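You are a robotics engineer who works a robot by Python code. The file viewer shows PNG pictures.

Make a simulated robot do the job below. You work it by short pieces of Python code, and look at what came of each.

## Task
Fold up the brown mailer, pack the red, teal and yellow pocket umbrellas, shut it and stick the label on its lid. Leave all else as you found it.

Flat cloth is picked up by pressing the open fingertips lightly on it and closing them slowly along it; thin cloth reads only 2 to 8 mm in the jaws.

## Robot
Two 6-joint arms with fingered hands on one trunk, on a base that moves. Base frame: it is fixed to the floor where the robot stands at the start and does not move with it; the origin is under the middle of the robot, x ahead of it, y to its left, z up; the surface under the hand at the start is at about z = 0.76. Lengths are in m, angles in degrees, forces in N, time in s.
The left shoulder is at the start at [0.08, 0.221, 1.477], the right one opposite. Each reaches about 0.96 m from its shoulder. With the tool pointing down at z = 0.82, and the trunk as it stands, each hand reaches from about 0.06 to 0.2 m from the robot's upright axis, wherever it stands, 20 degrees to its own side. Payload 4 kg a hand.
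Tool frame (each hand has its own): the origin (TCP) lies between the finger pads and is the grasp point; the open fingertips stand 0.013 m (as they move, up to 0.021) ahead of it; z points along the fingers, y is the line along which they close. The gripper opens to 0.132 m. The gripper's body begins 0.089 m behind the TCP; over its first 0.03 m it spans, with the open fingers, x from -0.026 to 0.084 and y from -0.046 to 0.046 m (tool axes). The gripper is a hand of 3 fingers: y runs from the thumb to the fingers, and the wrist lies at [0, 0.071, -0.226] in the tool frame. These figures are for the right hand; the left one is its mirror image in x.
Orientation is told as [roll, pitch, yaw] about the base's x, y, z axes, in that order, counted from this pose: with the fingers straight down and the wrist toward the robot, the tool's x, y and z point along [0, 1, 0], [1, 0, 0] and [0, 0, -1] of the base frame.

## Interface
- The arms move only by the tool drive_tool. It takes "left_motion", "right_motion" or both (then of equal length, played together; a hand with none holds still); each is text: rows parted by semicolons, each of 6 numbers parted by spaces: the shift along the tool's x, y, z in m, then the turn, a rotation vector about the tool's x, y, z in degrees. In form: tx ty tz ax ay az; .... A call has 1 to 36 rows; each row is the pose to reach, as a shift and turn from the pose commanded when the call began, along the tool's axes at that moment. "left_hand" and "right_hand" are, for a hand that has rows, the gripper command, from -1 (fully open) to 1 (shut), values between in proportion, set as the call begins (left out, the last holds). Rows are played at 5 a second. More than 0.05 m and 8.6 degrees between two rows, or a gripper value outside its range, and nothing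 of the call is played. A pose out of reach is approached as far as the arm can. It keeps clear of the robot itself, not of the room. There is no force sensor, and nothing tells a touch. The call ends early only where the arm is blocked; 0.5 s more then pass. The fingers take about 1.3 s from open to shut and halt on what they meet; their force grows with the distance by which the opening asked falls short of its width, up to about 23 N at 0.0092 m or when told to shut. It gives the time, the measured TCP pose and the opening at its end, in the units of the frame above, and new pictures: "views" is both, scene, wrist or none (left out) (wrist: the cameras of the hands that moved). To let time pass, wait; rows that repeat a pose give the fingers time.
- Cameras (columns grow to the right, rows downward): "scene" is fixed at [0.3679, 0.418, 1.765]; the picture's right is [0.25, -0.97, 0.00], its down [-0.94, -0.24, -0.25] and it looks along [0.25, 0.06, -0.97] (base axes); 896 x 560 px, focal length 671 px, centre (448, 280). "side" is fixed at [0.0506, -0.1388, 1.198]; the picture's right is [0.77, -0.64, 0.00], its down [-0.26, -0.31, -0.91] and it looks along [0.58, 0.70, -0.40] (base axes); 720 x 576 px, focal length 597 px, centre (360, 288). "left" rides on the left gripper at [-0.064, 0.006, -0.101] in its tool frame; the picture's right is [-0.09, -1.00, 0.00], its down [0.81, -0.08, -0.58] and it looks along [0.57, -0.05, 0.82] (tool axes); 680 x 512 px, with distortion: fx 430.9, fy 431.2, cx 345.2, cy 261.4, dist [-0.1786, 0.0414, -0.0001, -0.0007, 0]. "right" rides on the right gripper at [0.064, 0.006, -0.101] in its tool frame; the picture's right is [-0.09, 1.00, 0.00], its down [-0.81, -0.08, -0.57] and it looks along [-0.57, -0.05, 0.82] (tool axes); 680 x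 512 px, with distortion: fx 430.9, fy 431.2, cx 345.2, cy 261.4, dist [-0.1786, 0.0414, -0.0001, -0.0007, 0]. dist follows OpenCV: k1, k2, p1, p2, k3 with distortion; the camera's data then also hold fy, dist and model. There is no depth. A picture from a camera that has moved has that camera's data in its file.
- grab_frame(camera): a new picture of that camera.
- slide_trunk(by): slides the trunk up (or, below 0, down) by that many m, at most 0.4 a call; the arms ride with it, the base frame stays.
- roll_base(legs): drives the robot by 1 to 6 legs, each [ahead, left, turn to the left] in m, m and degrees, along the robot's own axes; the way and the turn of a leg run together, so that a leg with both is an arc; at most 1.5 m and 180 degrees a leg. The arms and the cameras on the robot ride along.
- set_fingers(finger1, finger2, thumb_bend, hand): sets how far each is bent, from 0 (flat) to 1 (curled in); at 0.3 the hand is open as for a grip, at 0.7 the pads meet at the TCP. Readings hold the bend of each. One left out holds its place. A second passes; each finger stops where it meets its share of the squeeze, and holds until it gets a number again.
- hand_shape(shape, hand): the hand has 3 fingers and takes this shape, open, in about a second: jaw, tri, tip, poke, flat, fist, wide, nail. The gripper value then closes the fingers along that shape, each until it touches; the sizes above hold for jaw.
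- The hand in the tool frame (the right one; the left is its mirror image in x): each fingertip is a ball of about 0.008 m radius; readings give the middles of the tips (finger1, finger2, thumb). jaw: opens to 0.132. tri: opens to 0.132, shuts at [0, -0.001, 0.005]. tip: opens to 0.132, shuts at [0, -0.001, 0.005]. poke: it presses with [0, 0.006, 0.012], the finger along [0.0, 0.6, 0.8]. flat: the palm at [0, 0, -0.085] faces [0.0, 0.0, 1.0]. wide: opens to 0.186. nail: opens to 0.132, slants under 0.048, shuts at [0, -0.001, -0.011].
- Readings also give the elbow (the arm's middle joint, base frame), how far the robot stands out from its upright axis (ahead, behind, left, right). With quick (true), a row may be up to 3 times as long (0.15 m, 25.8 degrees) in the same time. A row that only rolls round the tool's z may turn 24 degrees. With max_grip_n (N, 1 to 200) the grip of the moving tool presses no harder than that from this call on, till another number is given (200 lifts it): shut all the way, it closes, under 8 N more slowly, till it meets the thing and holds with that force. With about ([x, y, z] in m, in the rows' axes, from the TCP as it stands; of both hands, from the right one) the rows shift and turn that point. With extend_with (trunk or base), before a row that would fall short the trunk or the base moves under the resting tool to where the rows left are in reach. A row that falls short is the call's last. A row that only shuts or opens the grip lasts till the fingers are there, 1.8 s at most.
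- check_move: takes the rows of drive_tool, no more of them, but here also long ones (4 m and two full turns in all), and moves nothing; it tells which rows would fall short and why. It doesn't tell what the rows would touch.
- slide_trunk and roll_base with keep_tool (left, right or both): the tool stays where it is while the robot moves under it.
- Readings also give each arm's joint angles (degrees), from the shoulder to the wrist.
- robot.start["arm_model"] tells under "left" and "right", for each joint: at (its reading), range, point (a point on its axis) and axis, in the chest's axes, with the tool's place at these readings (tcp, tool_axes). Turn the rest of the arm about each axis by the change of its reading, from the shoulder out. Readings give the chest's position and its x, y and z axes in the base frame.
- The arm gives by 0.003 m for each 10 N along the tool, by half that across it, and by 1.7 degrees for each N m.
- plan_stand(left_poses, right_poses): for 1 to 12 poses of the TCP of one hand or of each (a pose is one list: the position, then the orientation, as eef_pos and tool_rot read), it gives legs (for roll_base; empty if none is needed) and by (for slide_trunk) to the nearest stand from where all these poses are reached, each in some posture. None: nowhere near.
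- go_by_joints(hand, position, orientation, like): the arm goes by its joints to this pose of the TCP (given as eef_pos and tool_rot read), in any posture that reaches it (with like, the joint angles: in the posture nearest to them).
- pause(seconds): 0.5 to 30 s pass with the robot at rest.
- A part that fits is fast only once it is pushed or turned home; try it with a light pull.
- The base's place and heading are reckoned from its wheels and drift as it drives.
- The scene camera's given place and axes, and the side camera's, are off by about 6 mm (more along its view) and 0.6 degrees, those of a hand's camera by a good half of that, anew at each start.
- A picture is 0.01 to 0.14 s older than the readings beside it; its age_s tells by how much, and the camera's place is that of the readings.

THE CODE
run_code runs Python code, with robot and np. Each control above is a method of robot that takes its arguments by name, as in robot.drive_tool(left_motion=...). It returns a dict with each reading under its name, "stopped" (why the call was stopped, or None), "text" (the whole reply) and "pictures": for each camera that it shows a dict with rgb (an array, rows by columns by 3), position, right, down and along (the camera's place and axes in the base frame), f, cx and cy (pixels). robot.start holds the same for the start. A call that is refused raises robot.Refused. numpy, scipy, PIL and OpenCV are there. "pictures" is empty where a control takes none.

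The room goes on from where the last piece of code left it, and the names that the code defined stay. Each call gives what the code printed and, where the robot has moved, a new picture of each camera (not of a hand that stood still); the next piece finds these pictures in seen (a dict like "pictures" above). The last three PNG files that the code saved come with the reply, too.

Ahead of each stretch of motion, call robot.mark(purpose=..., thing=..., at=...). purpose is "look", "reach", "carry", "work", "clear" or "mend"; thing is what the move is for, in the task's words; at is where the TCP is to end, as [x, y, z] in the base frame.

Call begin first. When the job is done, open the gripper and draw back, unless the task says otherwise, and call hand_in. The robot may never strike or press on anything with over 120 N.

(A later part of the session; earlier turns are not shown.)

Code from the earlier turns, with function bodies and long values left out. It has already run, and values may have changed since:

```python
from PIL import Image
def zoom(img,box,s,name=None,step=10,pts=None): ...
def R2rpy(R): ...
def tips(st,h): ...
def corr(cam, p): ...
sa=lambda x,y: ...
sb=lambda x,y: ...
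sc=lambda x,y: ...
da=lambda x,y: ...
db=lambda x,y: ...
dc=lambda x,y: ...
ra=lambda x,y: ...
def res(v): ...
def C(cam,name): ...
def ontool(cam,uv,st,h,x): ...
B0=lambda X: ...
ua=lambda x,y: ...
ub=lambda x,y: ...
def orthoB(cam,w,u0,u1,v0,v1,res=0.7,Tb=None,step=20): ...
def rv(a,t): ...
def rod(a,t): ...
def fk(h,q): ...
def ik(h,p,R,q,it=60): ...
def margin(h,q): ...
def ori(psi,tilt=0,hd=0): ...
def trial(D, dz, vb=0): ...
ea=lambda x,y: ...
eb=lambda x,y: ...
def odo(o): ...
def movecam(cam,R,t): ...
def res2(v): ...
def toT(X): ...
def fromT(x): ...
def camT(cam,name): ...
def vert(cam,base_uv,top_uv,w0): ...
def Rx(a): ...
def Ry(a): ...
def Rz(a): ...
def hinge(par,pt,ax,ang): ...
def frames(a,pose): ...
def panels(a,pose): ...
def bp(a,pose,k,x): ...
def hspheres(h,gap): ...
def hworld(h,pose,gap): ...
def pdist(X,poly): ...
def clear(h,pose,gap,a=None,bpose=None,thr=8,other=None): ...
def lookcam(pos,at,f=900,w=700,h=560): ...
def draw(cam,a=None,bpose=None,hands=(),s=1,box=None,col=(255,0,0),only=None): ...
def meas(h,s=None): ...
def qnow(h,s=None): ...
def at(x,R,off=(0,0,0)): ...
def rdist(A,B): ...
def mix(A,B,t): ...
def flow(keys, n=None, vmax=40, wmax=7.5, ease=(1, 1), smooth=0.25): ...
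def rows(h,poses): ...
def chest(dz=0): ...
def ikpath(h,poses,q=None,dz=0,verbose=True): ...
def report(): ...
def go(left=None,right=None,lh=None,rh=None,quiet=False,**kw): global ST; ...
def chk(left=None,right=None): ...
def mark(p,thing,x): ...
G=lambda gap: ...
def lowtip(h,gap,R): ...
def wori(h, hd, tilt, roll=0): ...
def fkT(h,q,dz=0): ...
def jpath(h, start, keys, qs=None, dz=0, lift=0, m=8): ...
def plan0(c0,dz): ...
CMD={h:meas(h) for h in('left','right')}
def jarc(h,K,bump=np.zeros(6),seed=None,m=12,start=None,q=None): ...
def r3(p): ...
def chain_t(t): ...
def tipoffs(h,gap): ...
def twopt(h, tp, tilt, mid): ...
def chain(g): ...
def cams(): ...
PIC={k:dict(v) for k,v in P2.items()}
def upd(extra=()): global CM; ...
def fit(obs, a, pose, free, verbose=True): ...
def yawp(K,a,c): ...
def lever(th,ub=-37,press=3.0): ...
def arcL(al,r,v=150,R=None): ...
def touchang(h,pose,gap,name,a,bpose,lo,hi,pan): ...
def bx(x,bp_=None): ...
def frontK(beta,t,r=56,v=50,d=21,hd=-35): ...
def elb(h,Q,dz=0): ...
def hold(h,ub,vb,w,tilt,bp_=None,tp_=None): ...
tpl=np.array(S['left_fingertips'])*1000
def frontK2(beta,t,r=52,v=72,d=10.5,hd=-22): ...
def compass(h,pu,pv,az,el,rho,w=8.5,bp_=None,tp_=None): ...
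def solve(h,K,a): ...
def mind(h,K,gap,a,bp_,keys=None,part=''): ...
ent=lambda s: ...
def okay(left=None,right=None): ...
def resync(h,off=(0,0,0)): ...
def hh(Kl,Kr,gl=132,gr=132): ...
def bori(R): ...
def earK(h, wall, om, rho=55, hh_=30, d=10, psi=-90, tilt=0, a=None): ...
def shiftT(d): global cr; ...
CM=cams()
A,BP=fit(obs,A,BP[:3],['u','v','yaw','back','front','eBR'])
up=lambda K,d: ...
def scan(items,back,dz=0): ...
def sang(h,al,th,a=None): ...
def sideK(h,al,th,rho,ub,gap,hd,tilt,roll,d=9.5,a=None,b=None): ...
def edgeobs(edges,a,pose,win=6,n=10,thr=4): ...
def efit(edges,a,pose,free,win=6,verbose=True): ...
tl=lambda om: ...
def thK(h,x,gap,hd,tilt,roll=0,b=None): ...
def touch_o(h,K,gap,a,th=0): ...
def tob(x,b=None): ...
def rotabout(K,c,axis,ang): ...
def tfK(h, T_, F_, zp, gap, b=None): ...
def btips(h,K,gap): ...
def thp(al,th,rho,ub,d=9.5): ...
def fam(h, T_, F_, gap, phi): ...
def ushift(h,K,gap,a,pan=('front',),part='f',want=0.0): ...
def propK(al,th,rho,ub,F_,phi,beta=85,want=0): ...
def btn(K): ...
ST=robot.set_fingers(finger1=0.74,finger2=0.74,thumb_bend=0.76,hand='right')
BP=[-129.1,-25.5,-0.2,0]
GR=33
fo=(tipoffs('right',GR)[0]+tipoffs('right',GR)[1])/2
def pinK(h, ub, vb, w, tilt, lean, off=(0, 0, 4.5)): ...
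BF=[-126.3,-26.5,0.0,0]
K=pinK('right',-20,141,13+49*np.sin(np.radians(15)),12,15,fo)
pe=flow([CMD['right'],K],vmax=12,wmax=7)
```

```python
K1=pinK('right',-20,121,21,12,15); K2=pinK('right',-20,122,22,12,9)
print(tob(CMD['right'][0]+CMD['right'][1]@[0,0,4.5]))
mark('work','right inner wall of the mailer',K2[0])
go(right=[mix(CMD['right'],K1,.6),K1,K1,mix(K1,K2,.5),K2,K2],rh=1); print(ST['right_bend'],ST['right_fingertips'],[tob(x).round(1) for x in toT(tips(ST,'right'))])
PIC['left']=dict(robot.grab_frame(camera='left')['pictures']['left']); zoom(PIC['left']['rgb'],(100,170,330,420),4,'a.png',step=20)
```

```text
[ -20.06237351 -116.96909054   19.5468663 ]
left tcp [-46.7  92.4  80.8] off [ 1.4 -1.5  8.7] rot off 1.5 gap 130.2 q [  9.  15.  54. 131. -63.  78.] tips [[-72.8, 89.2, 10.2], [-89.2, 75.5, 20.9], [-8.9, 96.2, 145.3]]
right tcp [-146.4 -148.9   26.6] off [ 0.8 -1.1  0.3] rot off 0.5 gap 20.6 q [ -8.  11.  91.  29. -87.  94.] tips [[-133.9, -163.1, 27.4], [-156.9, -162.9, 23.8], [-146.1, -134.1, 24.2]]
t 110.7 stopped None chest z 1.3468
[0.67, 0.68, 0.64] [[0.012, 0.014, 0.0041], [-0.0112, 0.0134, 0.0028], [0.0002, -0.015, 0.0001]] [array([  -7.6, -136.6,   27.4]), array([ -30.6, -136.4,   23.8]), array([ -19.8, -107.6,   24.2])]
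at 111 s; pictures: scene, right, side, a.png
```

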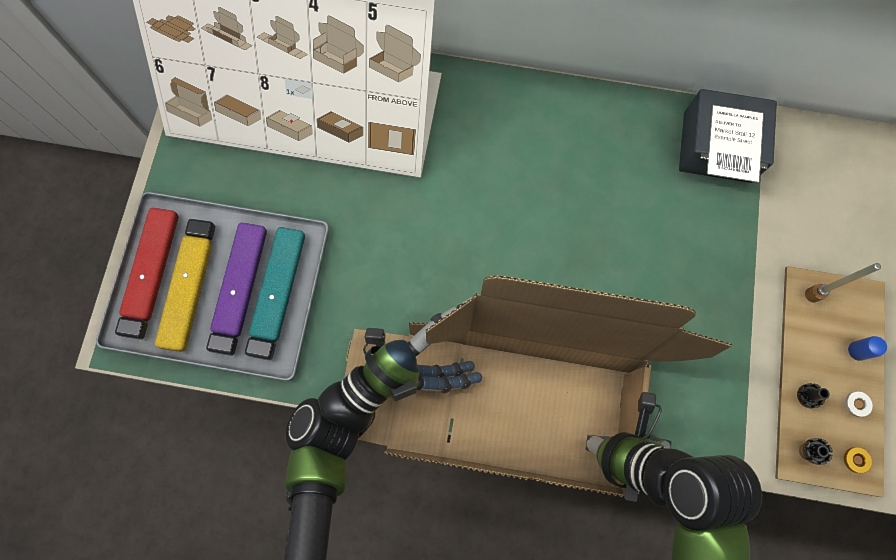

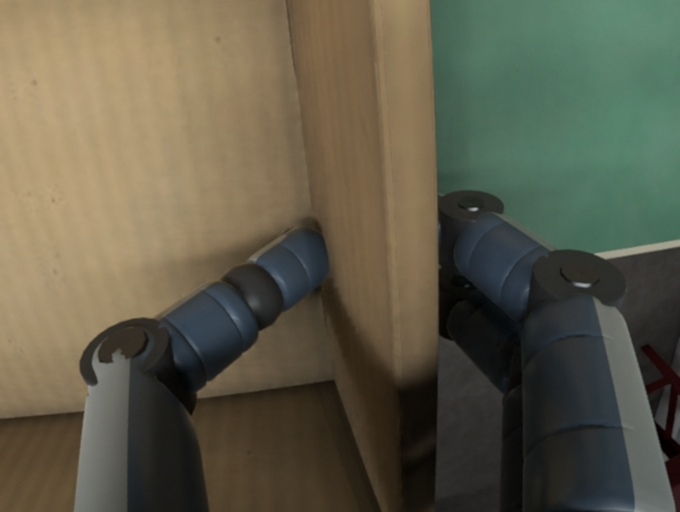

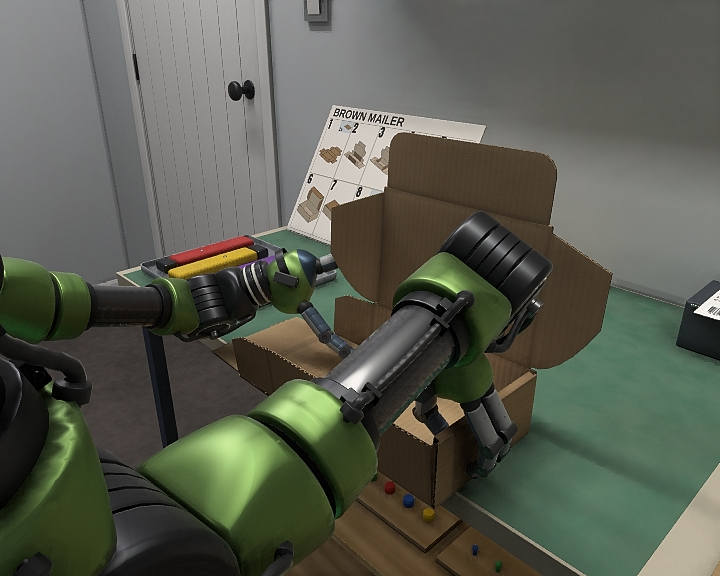

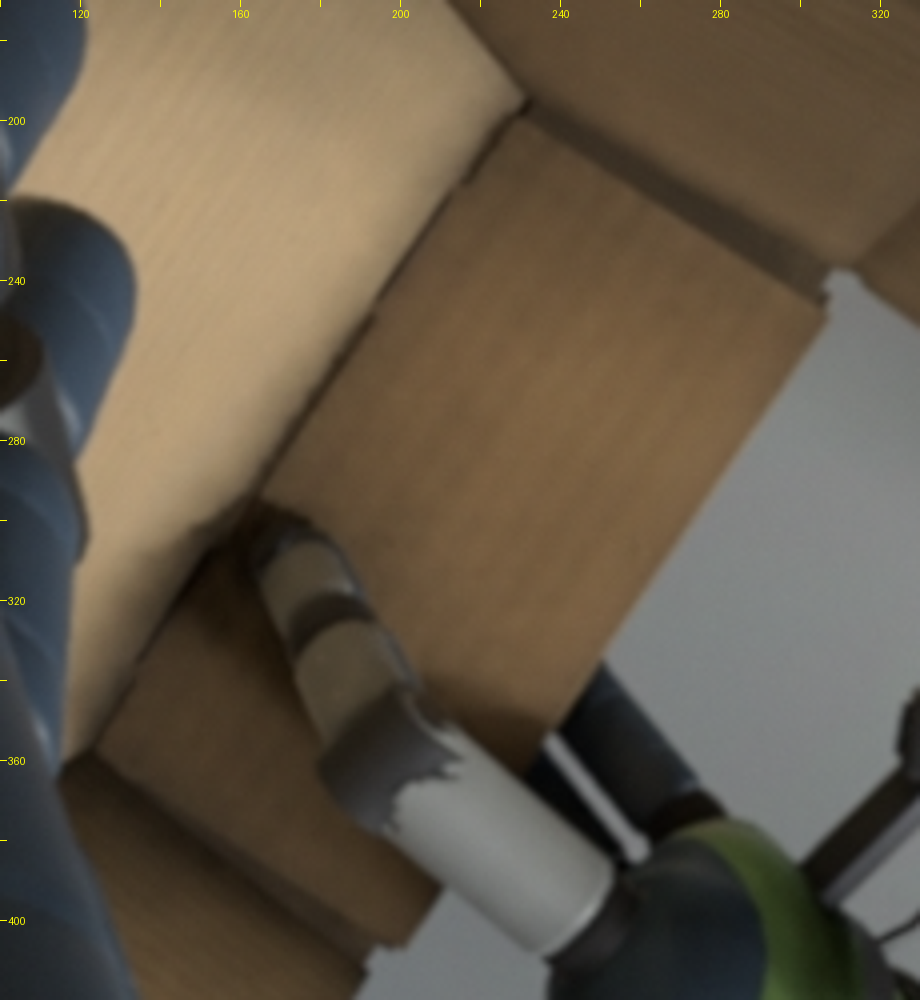

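```python
c=CMD['right'][0]+CMD['right'][1]@[0,8,4]; ub_=Rz(BF[2])@[1,0,0]
K=rotabout(CMD['right'],c,ub_,12)
mark('work','right inner wall of the mailer',K[0])
go(right=flow([CMD['right'],K],n=4)+[K]); print(ST['right_bend'],ST['right_fingertips'],[tob(x).round(1) for x in toT(tips(ST,'right'))])
PIC['left']=dict(robot.grab_frame(camera='left')['pictures']['left']); zoom(PIC['left']['rgb'],(100,170,330,420),4,'a.png',step=20)
```

```text
left tcp [-46.6  92.1  80.6] off [ 1.5 -1.8  8.5] rot off 1.4 gap 131.7 q [  9.  15.  54. 131. -63.  78.] tips [[-72.6, 89.0, 9.9], [-89.1, 75.4, 20.6], [-6.8, 94.9, 144.1]]
right tcp [-146.  -149.8   27.1] off [ 1.3 -1.2 -0.9] rot off 0.2 gap 13.7 q [ -2.  10.  90.  43. -88.  90.] tips [[-133.7, -158.5, 25.9], [-157.1, -157.8, 21.2], [-146.2, -138.3, 27.0]]
t 112.2 stopped None chest z 1.3468
[0.7, 0.7, 0.66] [[0.0118, 0.0088, 0.0033], [-0.012, 0.0083, 0.0031], [-0.0004, -0.0114, 0.0006]] [array([  -7.4, -132. ,   25.9]), array([ -30.8, -131.3,   21.2]), array([ -19.9, -111.8,   27. ])]
at 112 s; pictures: scene, right, side, a.png
```

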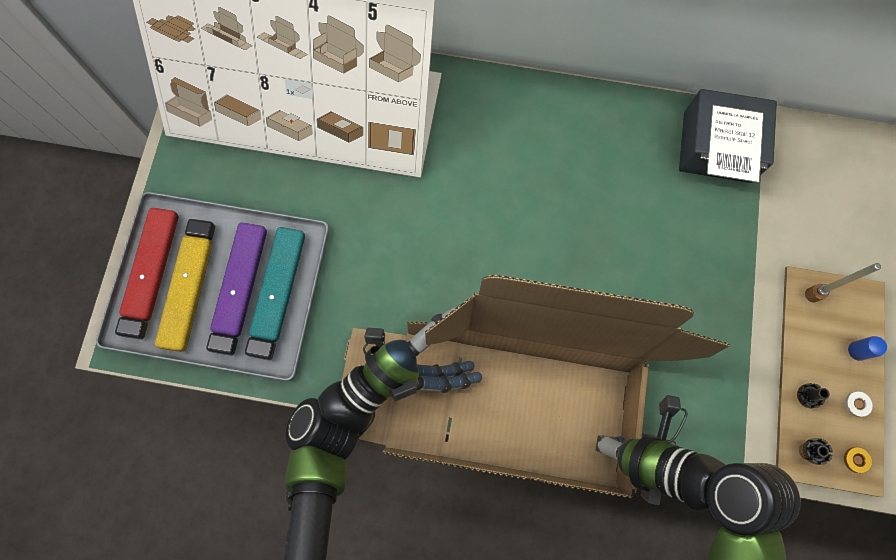

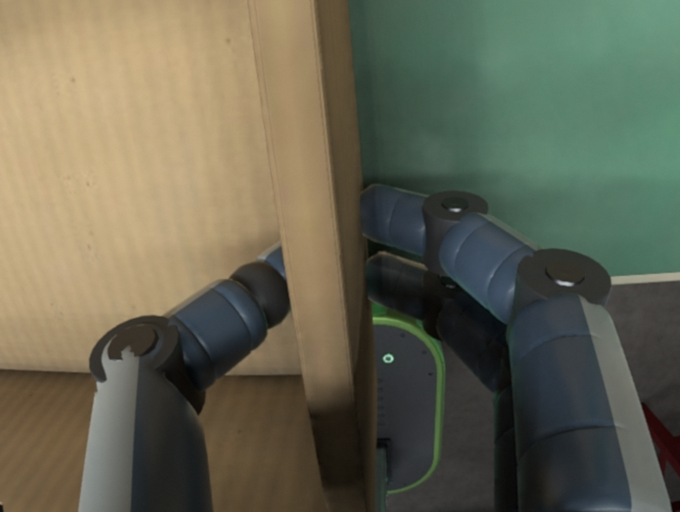

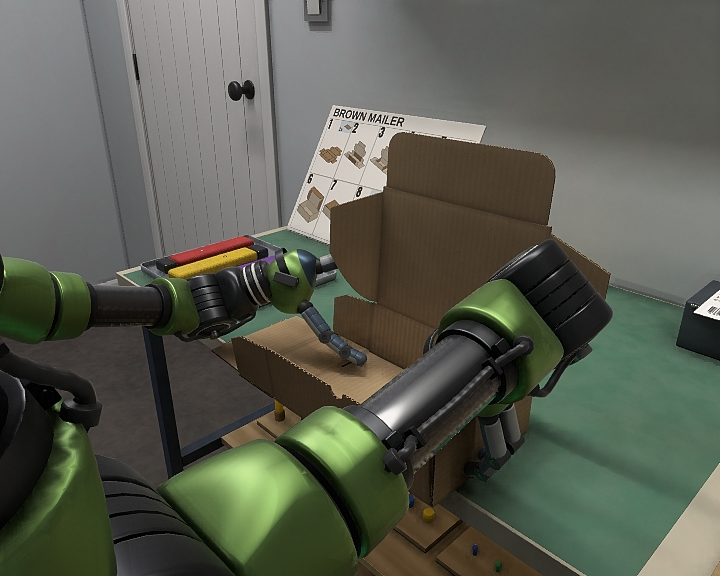

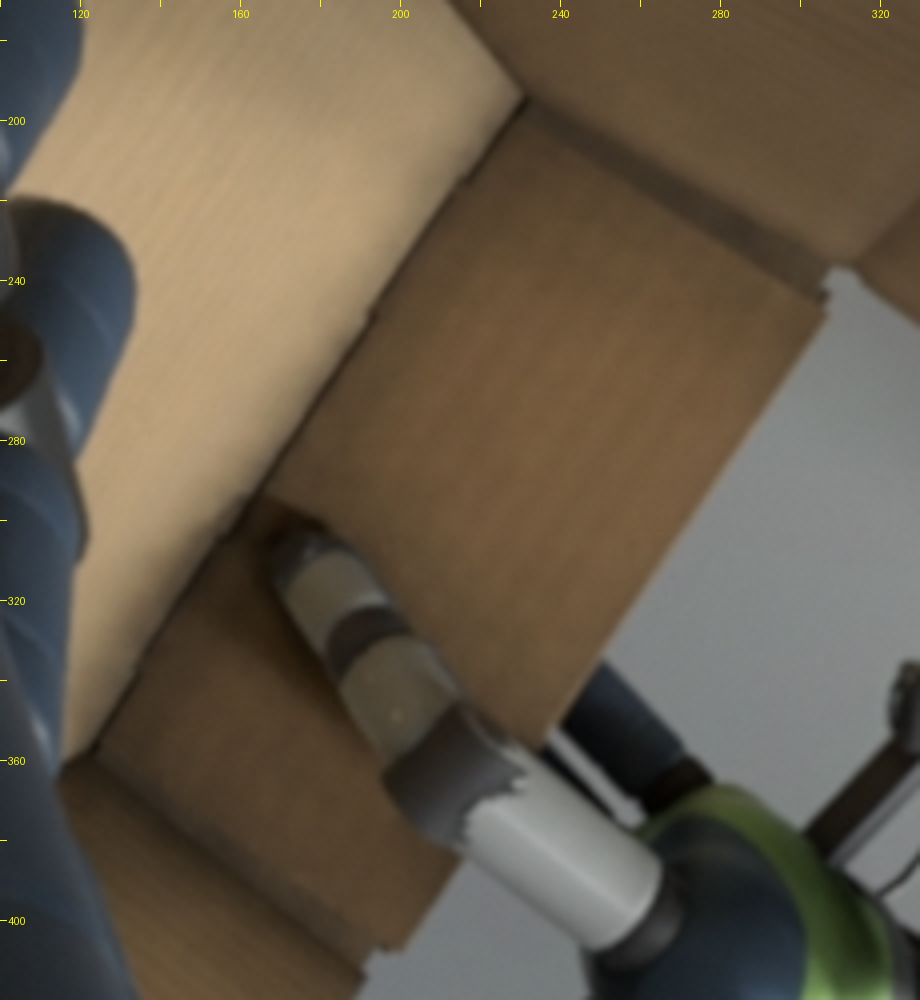

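```python
K0=CMD['right']; c=K0[0]+K0[1]@[0,0,4]
K=rotabout(K0,c,ub_,-5); K=(K[0]+[0,0,-11],K[1])
mark('work','right inner wall of the mailer',K[0])
go(right=flow([K0,K],n=4)); print(ST['right_bend'],ST['right_fingertips'],[tob(x).round(1) for x in toT(tips(ST,'right'))]); print(ST['text'][:60])
PIC['left']=dict(robot.grab_frame(camera='left')['pictures']['left']); zoom(PIC['left']['rgb'],(100,170,330,420),4,'a.png',step=20)
```

```text
left tcp [-48.   92.1  82. ] off [ 0.1 -1.8  9.9] rot off 1.4 gap 130.9 q [  9.  15.  54. 131. -64.  78.] tips [[-73.1, 88.0, 11.8], [-90.5, 75.3, 22.0], [-9.3, 94.6, 145.6]]
right tcp [-144.3 -147.7   24.9] off [2.9 0.5 7.9] rot off 0.4 gap 14.7 q [ -4.  10.  90.  38. -87.  91.] tips [[-132.1, -156.5, 24.5], [-155.4, -156.1, 19.6], [-143.9, -137.1, 24.3]]
t 113.6 stopped None chest z 1.3467
[0.7, 0.7, 0.66] [[0.0118, 0.0088, 0.0033], [-0.012, 0.0083, 0.0031], [0.0003, -0.0106, 0.0004]] [array([  -5.8, -130. ,   24.5]), array([ -29.1, -129.6,   19.6]), array([ -17.6, -110.6,   24.3])]
time: 113.6
left_eef_pos: [0.5319, 0.414, 0.8438]
left_tool_
at 114 s; pictures: scene, right, side, a.png
```

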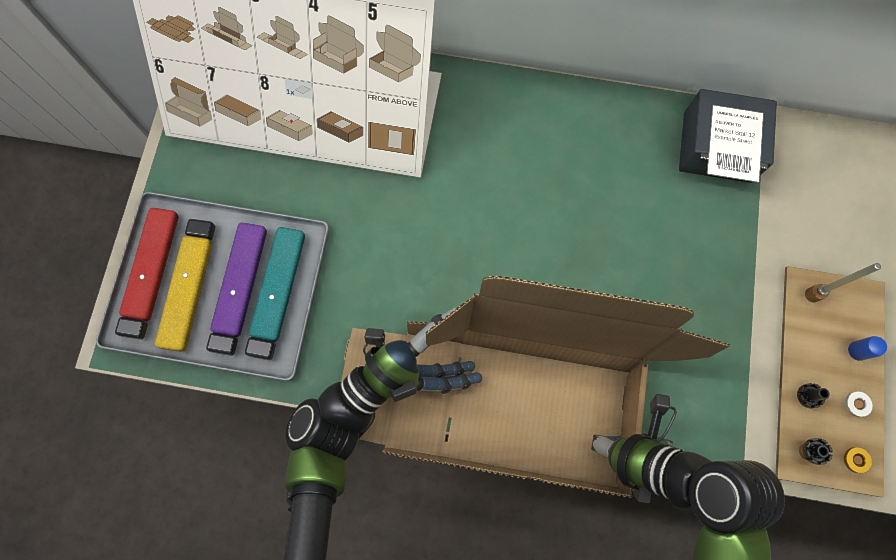

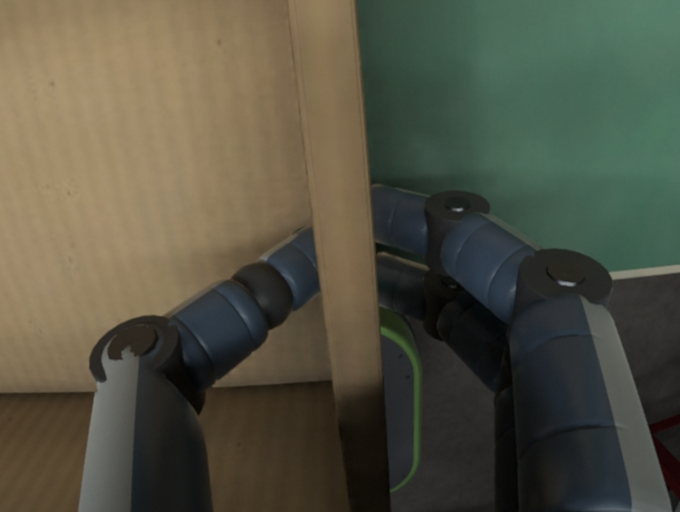

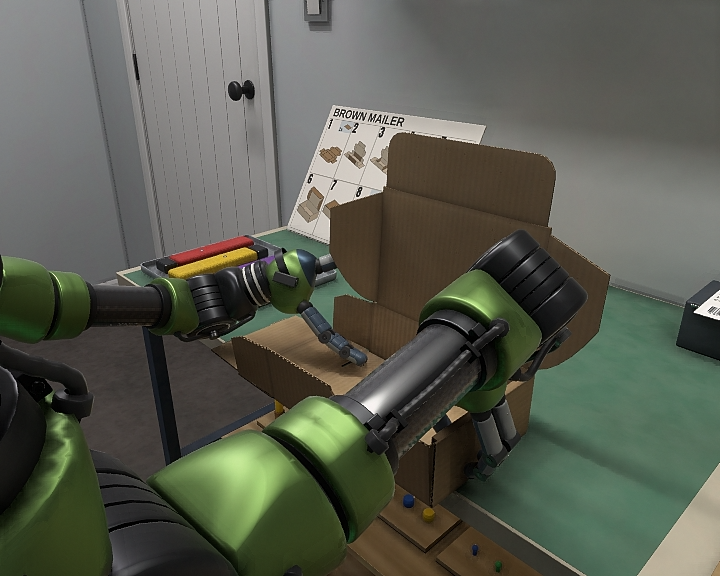

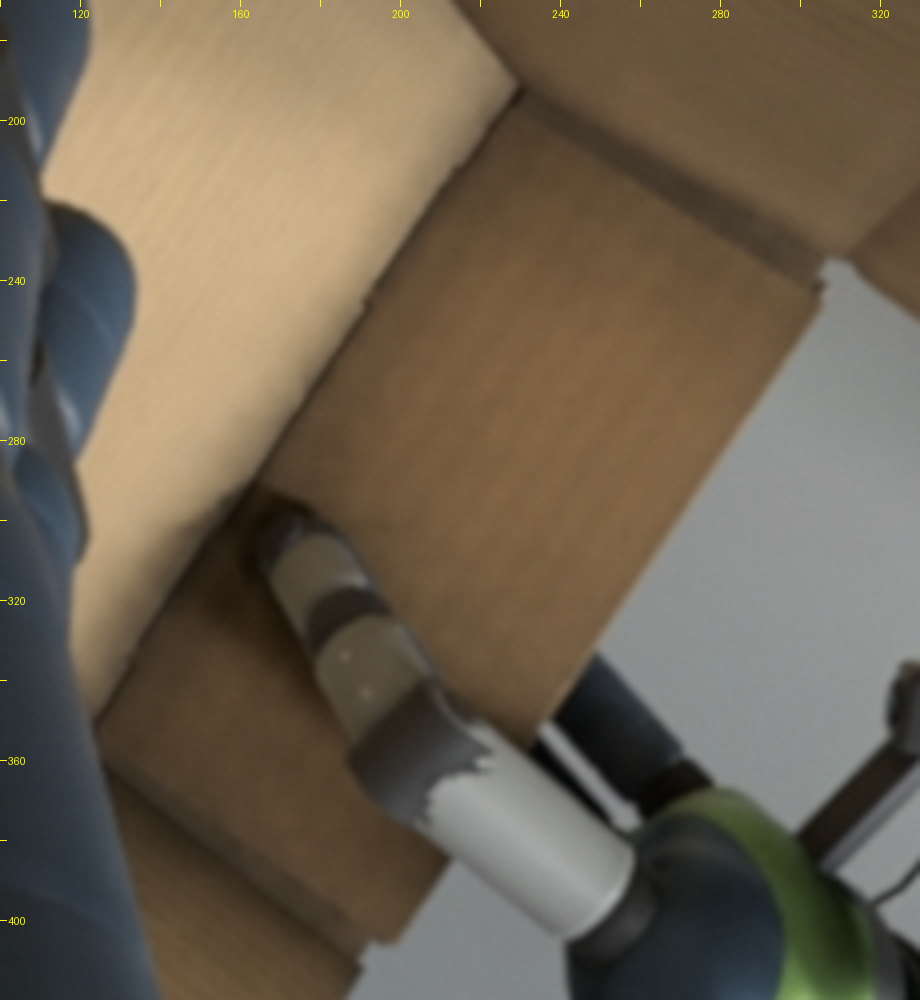

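```python
print(ST['text'])
print([k for k in ST.keys()])
upd(('left',))
im=np.mean([robot.grab_frame(camera='left')['pictures']['left']['rgb'].astype(float) for _ in range(4)],0).astype(np.uint8)
zoom(im,(170,175,250,275),10,'a.png',step=10)
zoom(im,(270,215,330,275),12,'b.png',step=10)
zoom(CM['scene']['rgb'],(600,350,670,440),10,'c.png',step=10)
```

```text
time: 113.6
left_eef_pos: [0.5319, 0.414, 0.8438]
left_tool_rot: [63.1, 59.9, -166.7]
left_finger_gap: 0.1309
left_shape: jaw
left_bend: [0.3, 0.3, 0.31]
left_fingertips: [[-0.0118, 0.0735, 0.006], [0.012, 0.0743, 0.0049], [0.0003, -0.0744, 0.0039]]
left_joint angles: [9.4, 14.9, 0.0, 53.5, 131.1, -63.5, 78.2]
left_elbow: [0.0648, 0.5088, 0.9944]
right_eef_pos: [0.4532, 0.1679, 0.7867]
right_tool_rot: [12.3, -1.9, -86.1]
right_finger_gap: 0.0147
right_shape: jaw
right_bend: [0.7, 0.7, 0.66]
right_fingertips: [[0.0118, 0.0088, 0.0033], [-0.012, 0.0083, 0.0031], [0.0003, -0.0106, 0.0004]]
right_joint angles: [-4.0, 10.5, 0.0, 89.7, 37.5, -86.7, 91.0]
right_elbow: [0.0652, 0.0577, 0.9845]
right joints allow a turn about the tool's z of: [70.0, -50.0]
trunk travel left (down, up): [-0.599, 0.241]
robot x, y, heading: [-0.1293, 0.2606, 3.1]
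stands out: [0.723, 0.29, 0.359, 0.297]
chest position: [-0.1282, 0.2605, 1.3467]
chest axes: [[0.9984, 0.0558, -0.0001], [-0.0558, 0.9984, -0.0001], [0.0001, 0.0001, 1.0]]
['stopped', 'text', 'time', 'left_eef_pos', 'left_tool_rot', 'left_finger_gap', 'left_shape', 'left_bend', 'left_fingertips', 'left_joint angles', 'left_elbow', 'right_eef_pos', 'right_tool_rot', 'right_finger_gap', 'right_shape', 'right_bend', 'right_fingertips', 'right_joint angles', 'right_elbow', "right joints allow a turn about the tool's z of", 'trunk travel left (down, up)', 'robot x, y, heading', 'stands out', 'chest position', 'chest axes', 'pictures']
at 114 s; pictures: a.png, b.png, c.png
```

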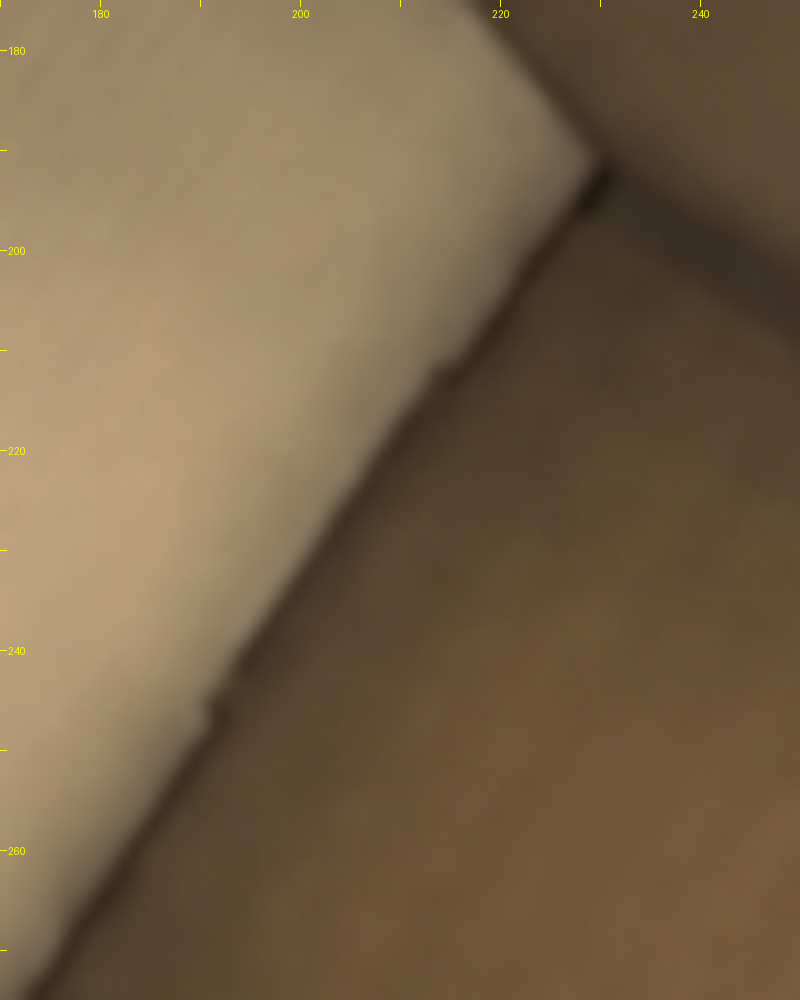

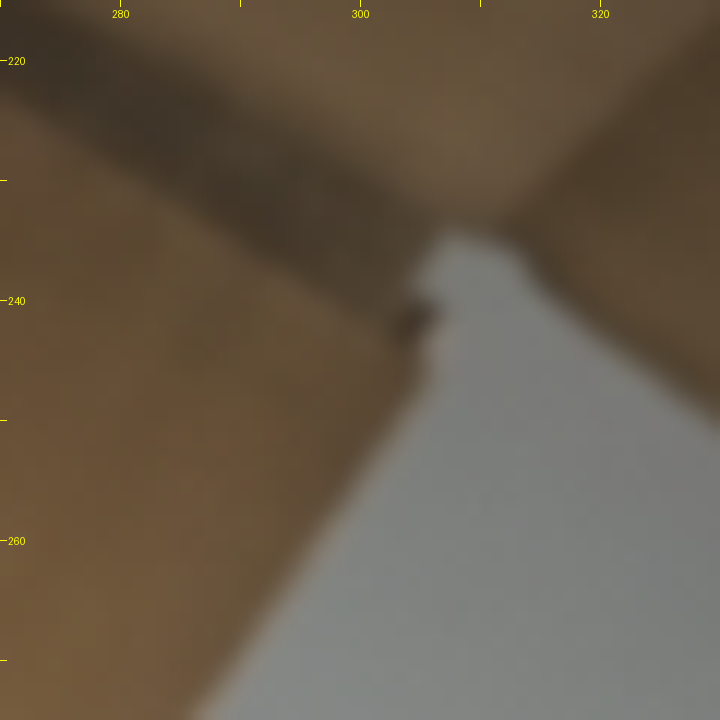

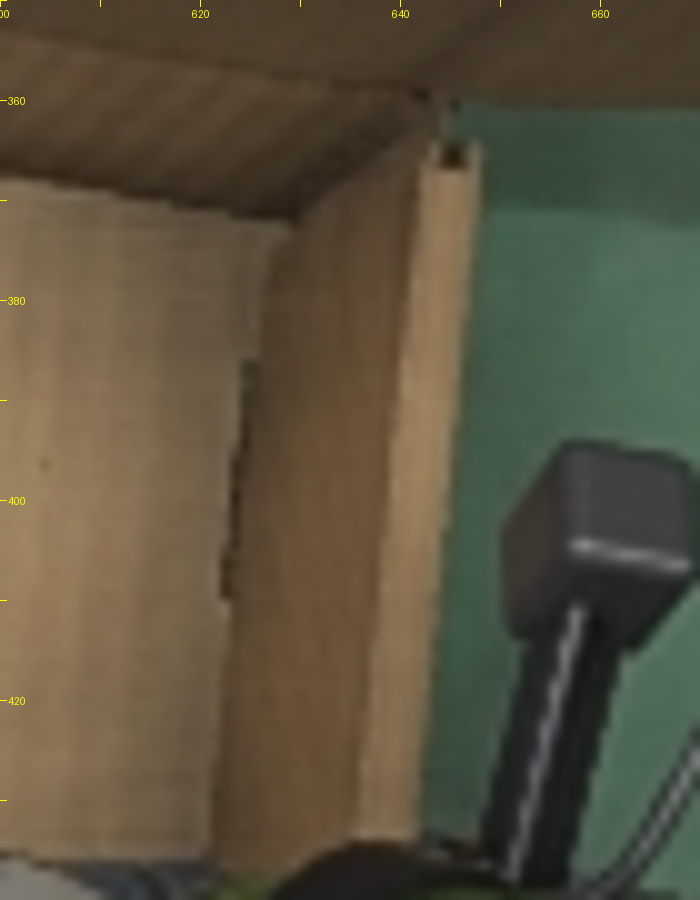

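```python
K=(CMD['right'][0]+[0,0,9],CMD['right'][1])
mark('work','right inner wall of the mailer',K[0])
go(right=[mix(CMD['right'],K,.6),K,K],rh=G(22)); print(ST['right_bend'],[tob(x).round(1) for x in toT(tips(ST,'right'))])
PIC['left']=dict(robot.grab_frame(camera='left')['pictures']['left']); zoom(PIC['left']['rgb'],(100,170,330,420),4,'a.png',step=20)
```

```text
left tcp [-46.5  92.6  81.4] off [ 1.5 -1.3  9.3] rot off 1.6 gap 132.1 q [  9.  15.  54. 131. -63.  79.] tips [[-73.0, 88.7, 11.1], [-89.2, 75.6, 21.6], [-7.7, 95.4, 144.9]]
right tcp [-145.7 -148.    24.9] off [ 1.5  0.2 -1.1] rot off 0.3 gap 19.6 q [ -4.  10.  90.  37. -87.  92.] tips [[-133.8, -160.8, 23.8], [-157.5, -161.1, 19.8], [-145.7, -133.8, 24.6]]
t 115.3 stopped None chest z 1.3475
[0.67, 0.68, 0.64] [array([  -7.5, -134.3,   23.8]), array([ -31.2, -134.6,   19.8]), array([ -19.4, -107.3,   24.6])]
at 115 s; pictures: scene, right, side, a.png
```

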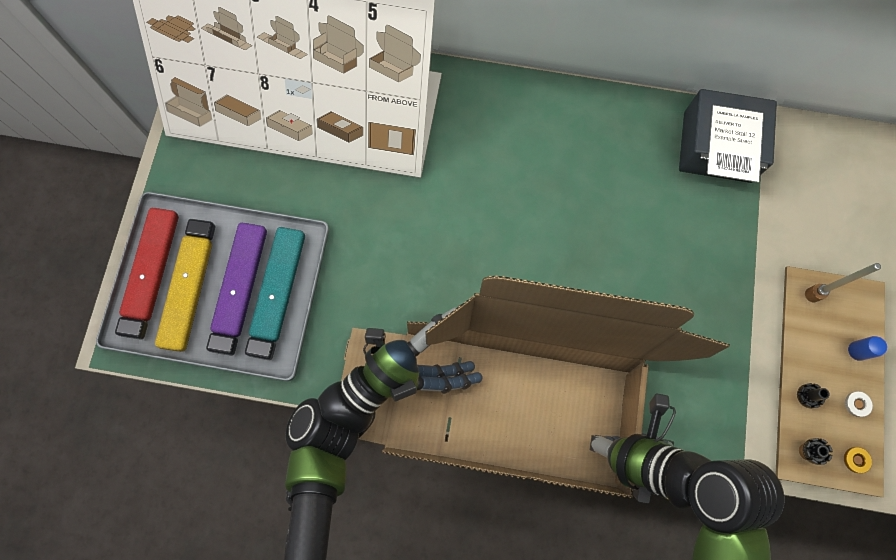

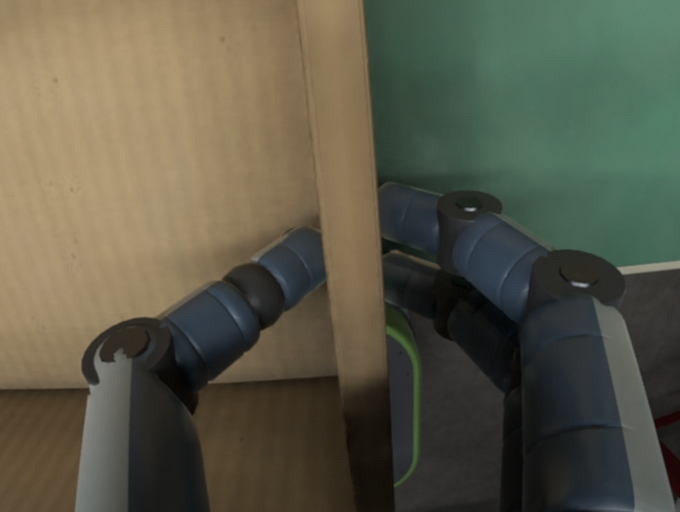

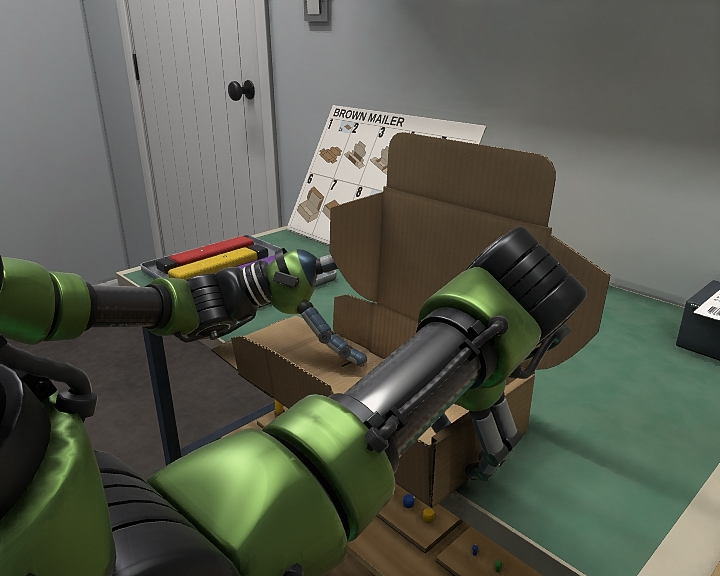

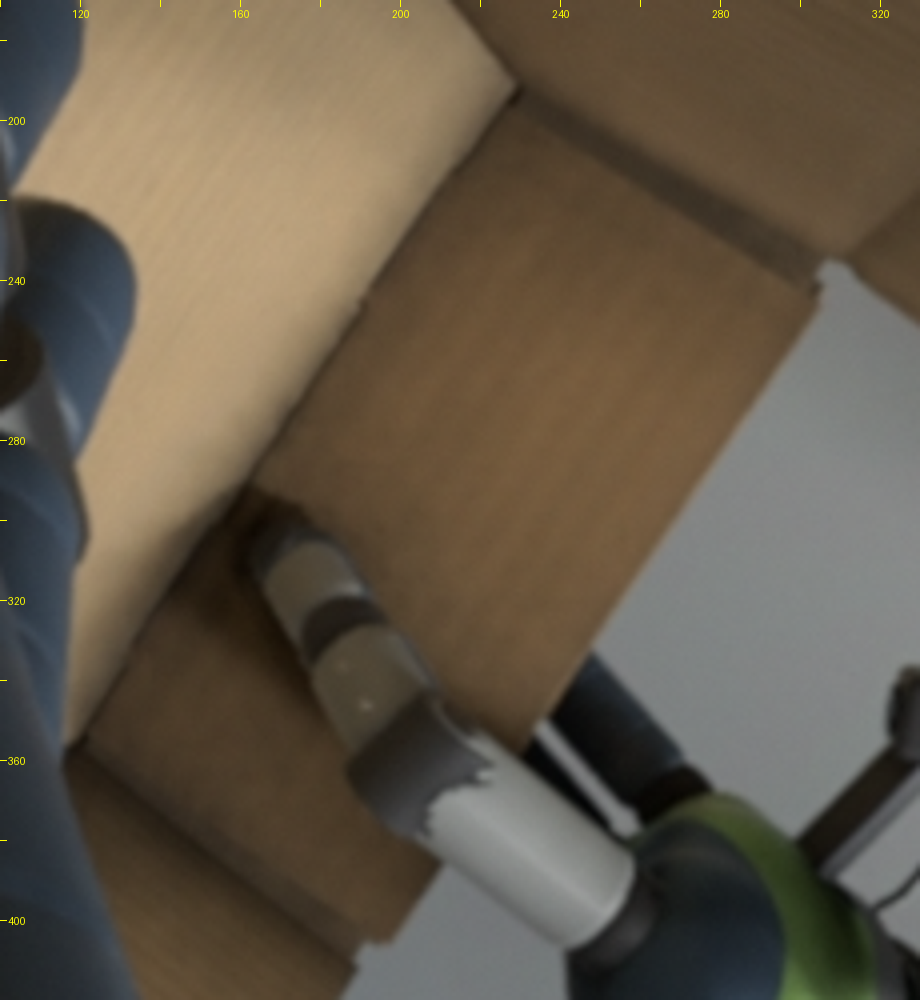

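```python
upd(('left',))
a_,b_=efit([('scene','iL',(79,293),(80,275)),('scene','iL',(79,293),(62,293)),('scene','iL',(25,293),(5,293)),('scene','base',(85,-60),(85,100)),('scene','oR',(70,-211),(0,-211))],{**A,'oR':90},[-128,-21,0],['u','v','yaw'],win=4)
A.update(oR=90,rR=90,iR=90,eBR=90,eFR=90)
a3,_=efit([('scene','front',(-162.7,-100),(-162.7,-20)),('scene','front',(-162.7,110),(-162.7,20))],{**A,'front':84},b_,['front'])
a3,_=efit([('scene','tuck',(402,-90),(402,90)),('scene','wR',(322,-122),(298.5,-189)),('scene','eBL',(161,135),(157,183)),('side','tuck',(402,-90),(402,90)),('side','wR',(236,-189.7),(298.5,-189.7))],{**a3,'back':84,'lid':1},b_,['back','lid'])
A.update(front=a3['front'],back=a3['back'],lid=a3['lid']); BP=list(b_)
Image.fromarray(draw(CM['scene'],A,BP,s=2.5,box=(330,250,770,560))).save('a.png')
Image.fromarray(draw(CM['side'],A,BP,s=2.5,box=(200,120,640,540))).save('b.png')
def salK(u,v,w,tilt,skew=0,b=None):
    b=b or BF
    z=np.array([0,-np.sin(np.radians(tilt)),-np.cos(np.radians(tilt))]); y=np.array([-1.,0,0])
    R=Rz(b[2]+skew)@np.stack([np.cross(y,z),y,z],1)
    return at(bx([u,v,w],b),R,(0,0,4.5))
for b in ([-127,-21,0,0],[-135,-22,6,0]):
  for tilt in (40,55,65):
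    for v in (190,67):
        K=salK(0,v,38,tilt,0,b); q=ikpath('left',[K],q=[5,10,70,80,-60,140],verbose=False); print(b[2],tilt,v,q.round(0),np.abs(elb('left',q)[0][:,1]+16).round(0))
```

```text
{'u': -128.2, 'v': -20.3, 'yaw': -0.3} n 50 rms 0.45
{'front': 85.7} n 20 rms 0.37
{'back': 82.7, 'lid': 4.6} n 46 rms 0.89
0 40 190 [[ 15.  11.  83.  46. -63. 171.]] [247.]
0 40 67 [[ -0.   9.  86.  37. -53. 185.]] [217.]
0 55 190 [[ 20.  14.  72.  63. -65. 164.]] [261.]
0 55 67 [[  5.   9.  78.  58. -52. 174.]] [227.]
0 65 190 [[ 23.  16.  62.  74. -67. 159.]] [272.]
0 65 67 [[  8.  11.  70.  73. -53. 166.]] [232.]
6 40 190 [[ 16.   4.  92.  42. -60. 177.]] [236.]
6 40 67 [[ -2.   4.  92.  31. -50. 194.]] [217.]
6 55 190 [[ 21.   6.  83.  61. -61. 169.]] [246.]
6 55 67 [[  4.   4.  85.  54. -47. 181.]] [223.]
6 65 190 [[ 24.   8.  74.  73. -63. 164.]] [254.]
6 65 67 [[  7.   5.  78.  71. -47. 171.]] [227.]
at 115 s; pictures: a.png, b.png
```

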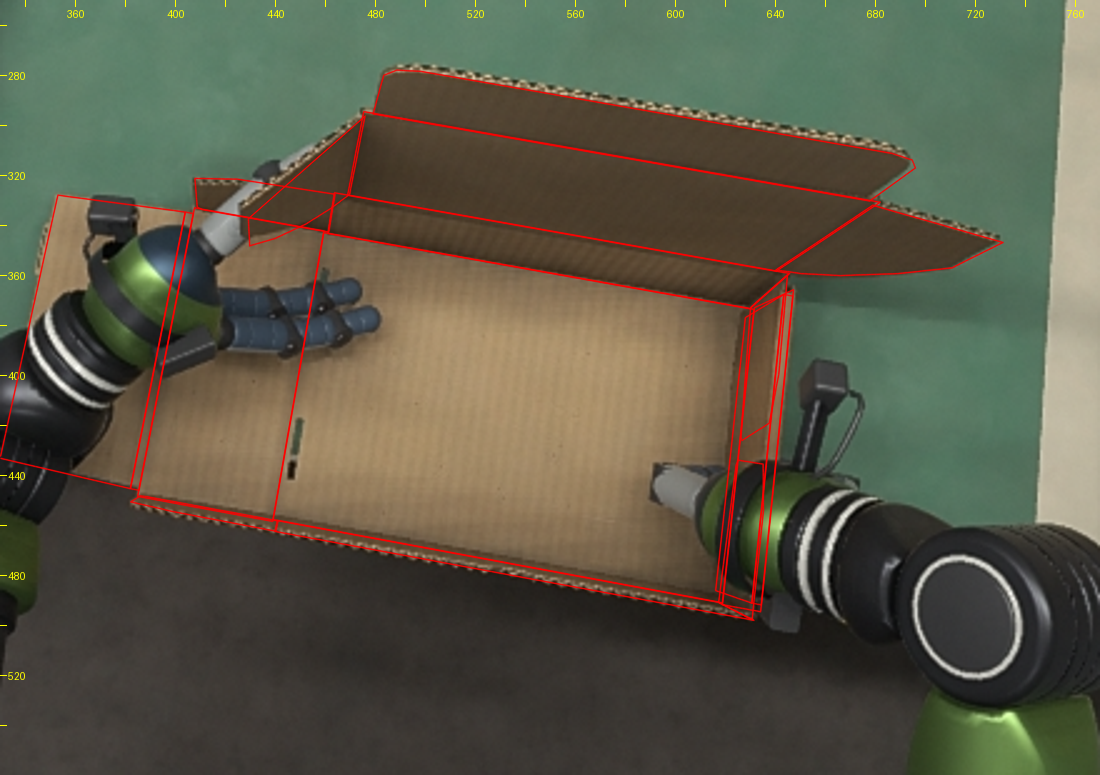

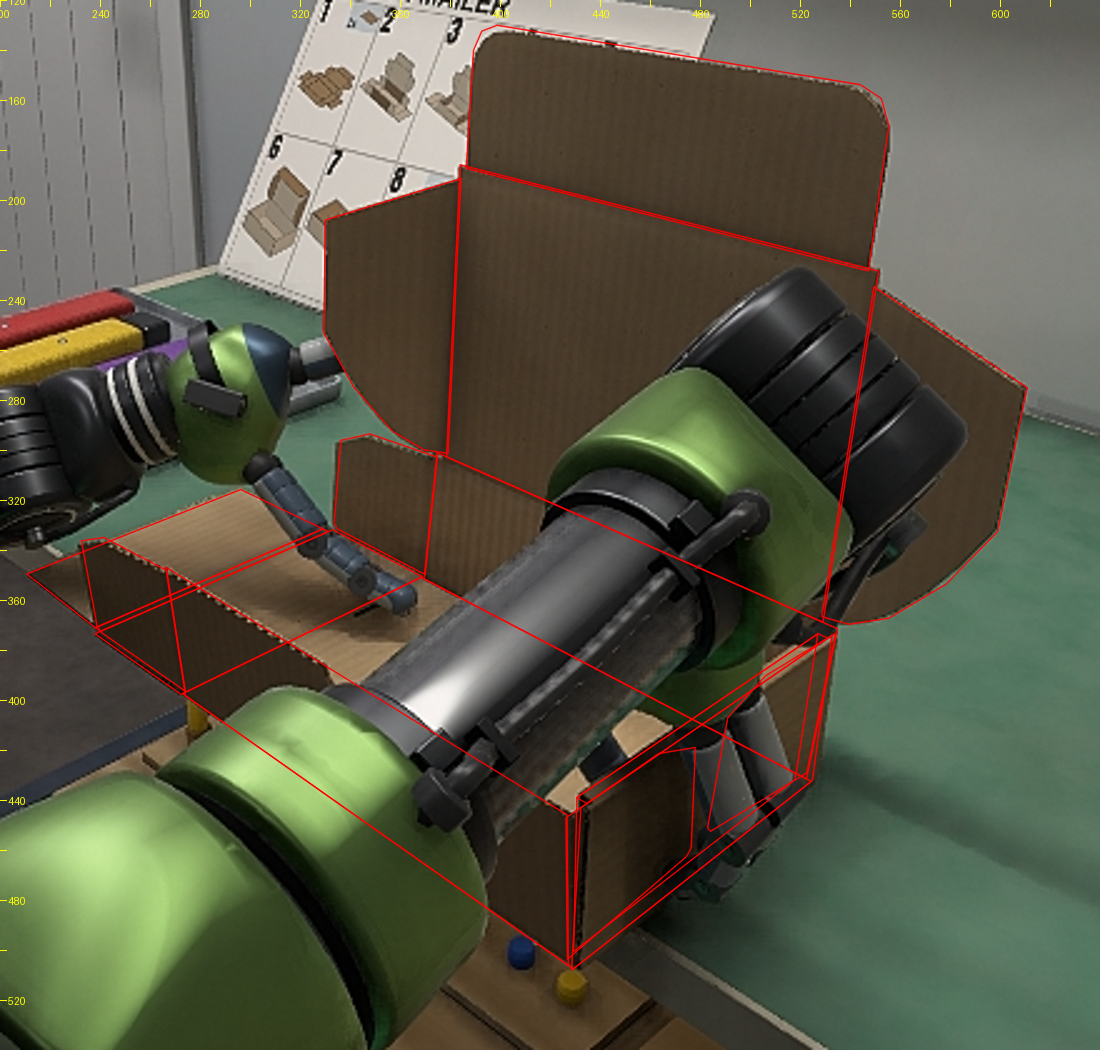

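```python
BF=[-126.0,-20.3,-0.3,0]
BN=[-135.5,-13,6,0]
def carry(K,b0,b1):
    R=Rz(b1[2]-b0[2]); return R@(K[0]-[b0[0],b0[1],0])+[b1[0],b1[1],0],R@K[1]
KR0=CMD['right']; KRN=carry(KR0,BF,BN); print(KR0[0],KRN[0]); Q=ikpath('right',[KRN]); print(np.abs(elb('right',Q)[0][:,1]+16))
BF0=list(BF); BF=list(BN); A.update(lid=-1,wL=31)
def lth(x,tilt,hd=0,gap=132): return thK('left',x,gap,hd,tilt)
cand={'out':lth((75,235,160),35,10),'wing0':lth((50,176,152),30),'wing1':lth((125,172,150),28),'beh':lth((114,184,75),28),'e0':lth((110,184,38),28)}
for om in (30,60,90,120,150,174): cand['e%d'%om]=earK('left','B',om,55,34,10,-90,np.interp(om,[0,90,174],[28,26,30]))
Q=ikpath('left',list(cand.values()),q=[10,15,70,60,-80,80]); E=np.abs(elb('left',Q)[0][:,1]+16)
for (n,K),q,e in zip(cand.items(),Q,E):
    a={**A}
    if n in('wing1',): a['wL']=-20
    if n[0] in 'be': a['wL']=8
    if n[0]=='e': a['eBL']=int(n[1:])
    print(n,btips('left',K,132)[2],q.round(0),e.round(0),clear('left',K,132,a,BF,8,other=(KRN,10)))
```

```text
[-147.23560261 -148.19941501   26.06342282] [-142.57240566 -142.45729897   26.06342282]
right 1 rows; end q [ -4.  12.  87.  38. -90.  86.] margins [103.  78.  60. 126.  25.  86.] min|q6| 90 step 0 err 0.0000 elbow [-525. -231.  228.]
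[214.88626539]
left 11 rows; end q [  1.   8.  90.  40. -70.  81.] margins [ 83.  70.  37. 112.  15.  88.] min|q6| 70 step 17 err 0.0001 elbow [-543.  203.  221.]
out [75.0, 235.0, 160.0] [  24.   16.   99.   52. -100.   67.] 273.0 
wing0 [50.0, 176.0, 152.0] [ 14.   9. 110.  44. -93.  84.] 242.0 
wing1 [125.0, 172.0, 150.0] [ 13.  20.  93.  43. -90.  83.] 253.0 wL/thtip:-9 wL/th:-7
beh [114.0, 184.0, 75.0] [ 14.  17.  86.  44. -83.  75.] 252.0 
e0 [110.0, 184.0, 38.0] [ 14.  16.  82.  44. -79.  71.] 251.0 eBL/th:-10 tray/f2tip:3 tray/f2:7
e30 [71.0, 181.0, 36.0] [ 14.  10.  89.  44. -81.  72.] 243.0 eBL/th:-11 eBL/thtip:1
e60 [47.0, 164.0, 39.0] [ 13.   6.  95.  43. -82.  75.] 235.0 eBL/th:-4 eBL/thtip:1
e90 [35.0, 138.0, 41.0] [  9.   4.  97.  42. -80.  79.] 229.0 eBL/thtip:1 eBL/th:2
e120 [37.0, 109.0, 40.0] [  5.   4.  97.  41. -76.  81.] 224.0 eBL/thtip:1 eBL/th:3
e150 [53.0, 86.0, 38.0] [  2.   6.  94.  40. -72.  82.] 221.0 eBL/thtip:1 eBL/th:3
e174 [74.0, 75.0, 36.0] [  1.   8.  90.  40. -70.  81.] 219.0 back/thtip:6 eBL/thtip:0 eBL/th:3 wL/cam:2
at 115 s; pictures: none, as the robot has not moved
```

```python
GL=62
def lth(x,tilt,hd=0,gap=GL): return thK('left',x,gap,hd,tilt)
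L0=CMD['left']; zt=L0[1][:,2]; print(zt.round(2))
Kw0=lth((48,180,152),32,5)
Kup=(L0[0]+[-4,12,20],L0[1])
Kout=(L0[0]+[-25,105,45],mix(L0,Kw0,.3)[1])
Kout2=(L0[0]+[-75,135,62],mix(L0,Kw0,.62)[1])
p1=flow([L0,Kup,Kout,Kout2],vmax=30,wmax=7.5,smooth=0.1)
Q=ikpath('left',p1)
for K,q in zip(p1,Q): print([tob(K[0]+K[1]@o,BF0).round(0).tolist() for o in tpl],q.round(0),'|',clear('left',K,132,{**A,'wL':31},BF0,6),'|',clear('left',K,132,{**A,'wL':31},BN,6))
p2=flow([Kout2,lth((38,215,158),36,14),Kw0,lth((114,174,150),30)],vmax=28,smooth=0.08)
for K in p2: print(btips('left',K,GL)[2],clear('left',K,GL,{**A,'wL':31},BN,6))
```

```text
[ 0.54 -0.81 -0.22]
left 11 rows; end q [ 25.   8.  97.  75. -88.  89.] margins [82. 74. 50. 33. 27. 82.] min|q6| 65 step 9 err 0.0000 elbow [-553.  240.  221.]
[[52.0, 117.0, 11.0], [35.0, 103.0, 21.0], [114.0, 123.0, 147.0]] [ 11.  15.  53. 131. -65.  77.] | base/f1tip:1 base/f1:3 lid/th:-2 lid/thtip:-1 oL/f1:5 wL/th:-13 wL/thtip:0 table/f1tip:4 table/f1:5 | base/f1tip:1 base/f1:3 back/f1tip:5 lid/th:3 wL/th:-6 table/f1tip:4 table/f1:5
[[48.0, 136.0, 23.0], [31.0, 122.0, 32.0], [109.0, 135.0, 160.0]] [ 13.  13.  59. 126. -65.  81.] | lid/thtip:5 wL/th:-12 wL/thtip:0 | wL/th:-2
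[[45.0, 167.0, 29.0], [27.0, 153.0, 36.0], [102.0, 148.0, 166.0]] [ 16.  13.  64. 117. -67.  85.] | wL/th:-8 wL/thtip:0 | wL/th:4
[[42.0, 199.0, 37.0], [23.0, 184.0, 42.0], [95.0, 162.0, 171.0]] [ 19.  13.  68. 109. -69.  87.] | wL/th:-4 wL/thtip:1 | 
[[39.0, 229.0, 45.0], [20.0, 215.0, 48.0], [88.0, 176.0, 175.0]] [ 22.  13.  72. 103. -73.  89.] | wL/th:-1 wL/thtip:1 | 
[[34.0, 256.0, 53.0], [15.0, 242.0, 54.0], [78.0, 186.0, 178.0]] [ 24.  13.  76.  97. -76.  90.] | wL/thtip:-1 wL/th:1 | 
[[26.0, 270.0, 61.0], [6.0, 257.0, 60.0], [65.0, 185.0, 178.0]] [ 25.  12.  81.  91. -79.  90.] | wL/thtip:1 wL/th:5 | wL/th:0 wL/thtip:2
[[17.0, 284.0, 70.0], [-3.0, 272.0, 67.0], [51.0, 185.0, 177.0]] [ 25.  11.  86.  86. -81.  90.] |  | wL/th:-10 wL/thtip:-9
[[9.0, 297.0, 80.0], [-12.0, 286.0, 75.0], [37.0, 185.0, 175.0]] [ 25.   9.  91.  81. -84.  90.] |  | wL/thtip:0 wL/th:1
[[2.0, 306.0, 88.0], [-18.0, 296.0, 82.0], [26.0, 186.0, 173.0]] [ 25.   9.  95.  77. -86.  89.] |  | 
[[-1.0, 311.0, 92.0], [-22.0, 302.0, 85.0], [20.0, 187.0, 172.0]] [ 25.   8.  97.  75. -88.  89.] |  | 
[44.0, 205.0, 153.0] 
[43.0, 206.0, 154.0] 
[41.0, 207.0, 155.0] 
[40.0, 208.0, 156.0] 
[39.0, 210.0, 157.0] 
[38.0, 213.0, 158.0] 
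[42.0, 201.0, 156.0] 
[55.0, 180.0, 152.0] wL/thtip:5
[82.0, 177.0, 151.0] wL/th:-9 wL/thtip:1
[103.0, 175.0, 150.0] wL/th:-11
[114.0, 174.0, 150.0] wL/th:-12
at 115 s; pictures: none, as the robot has not moved
```

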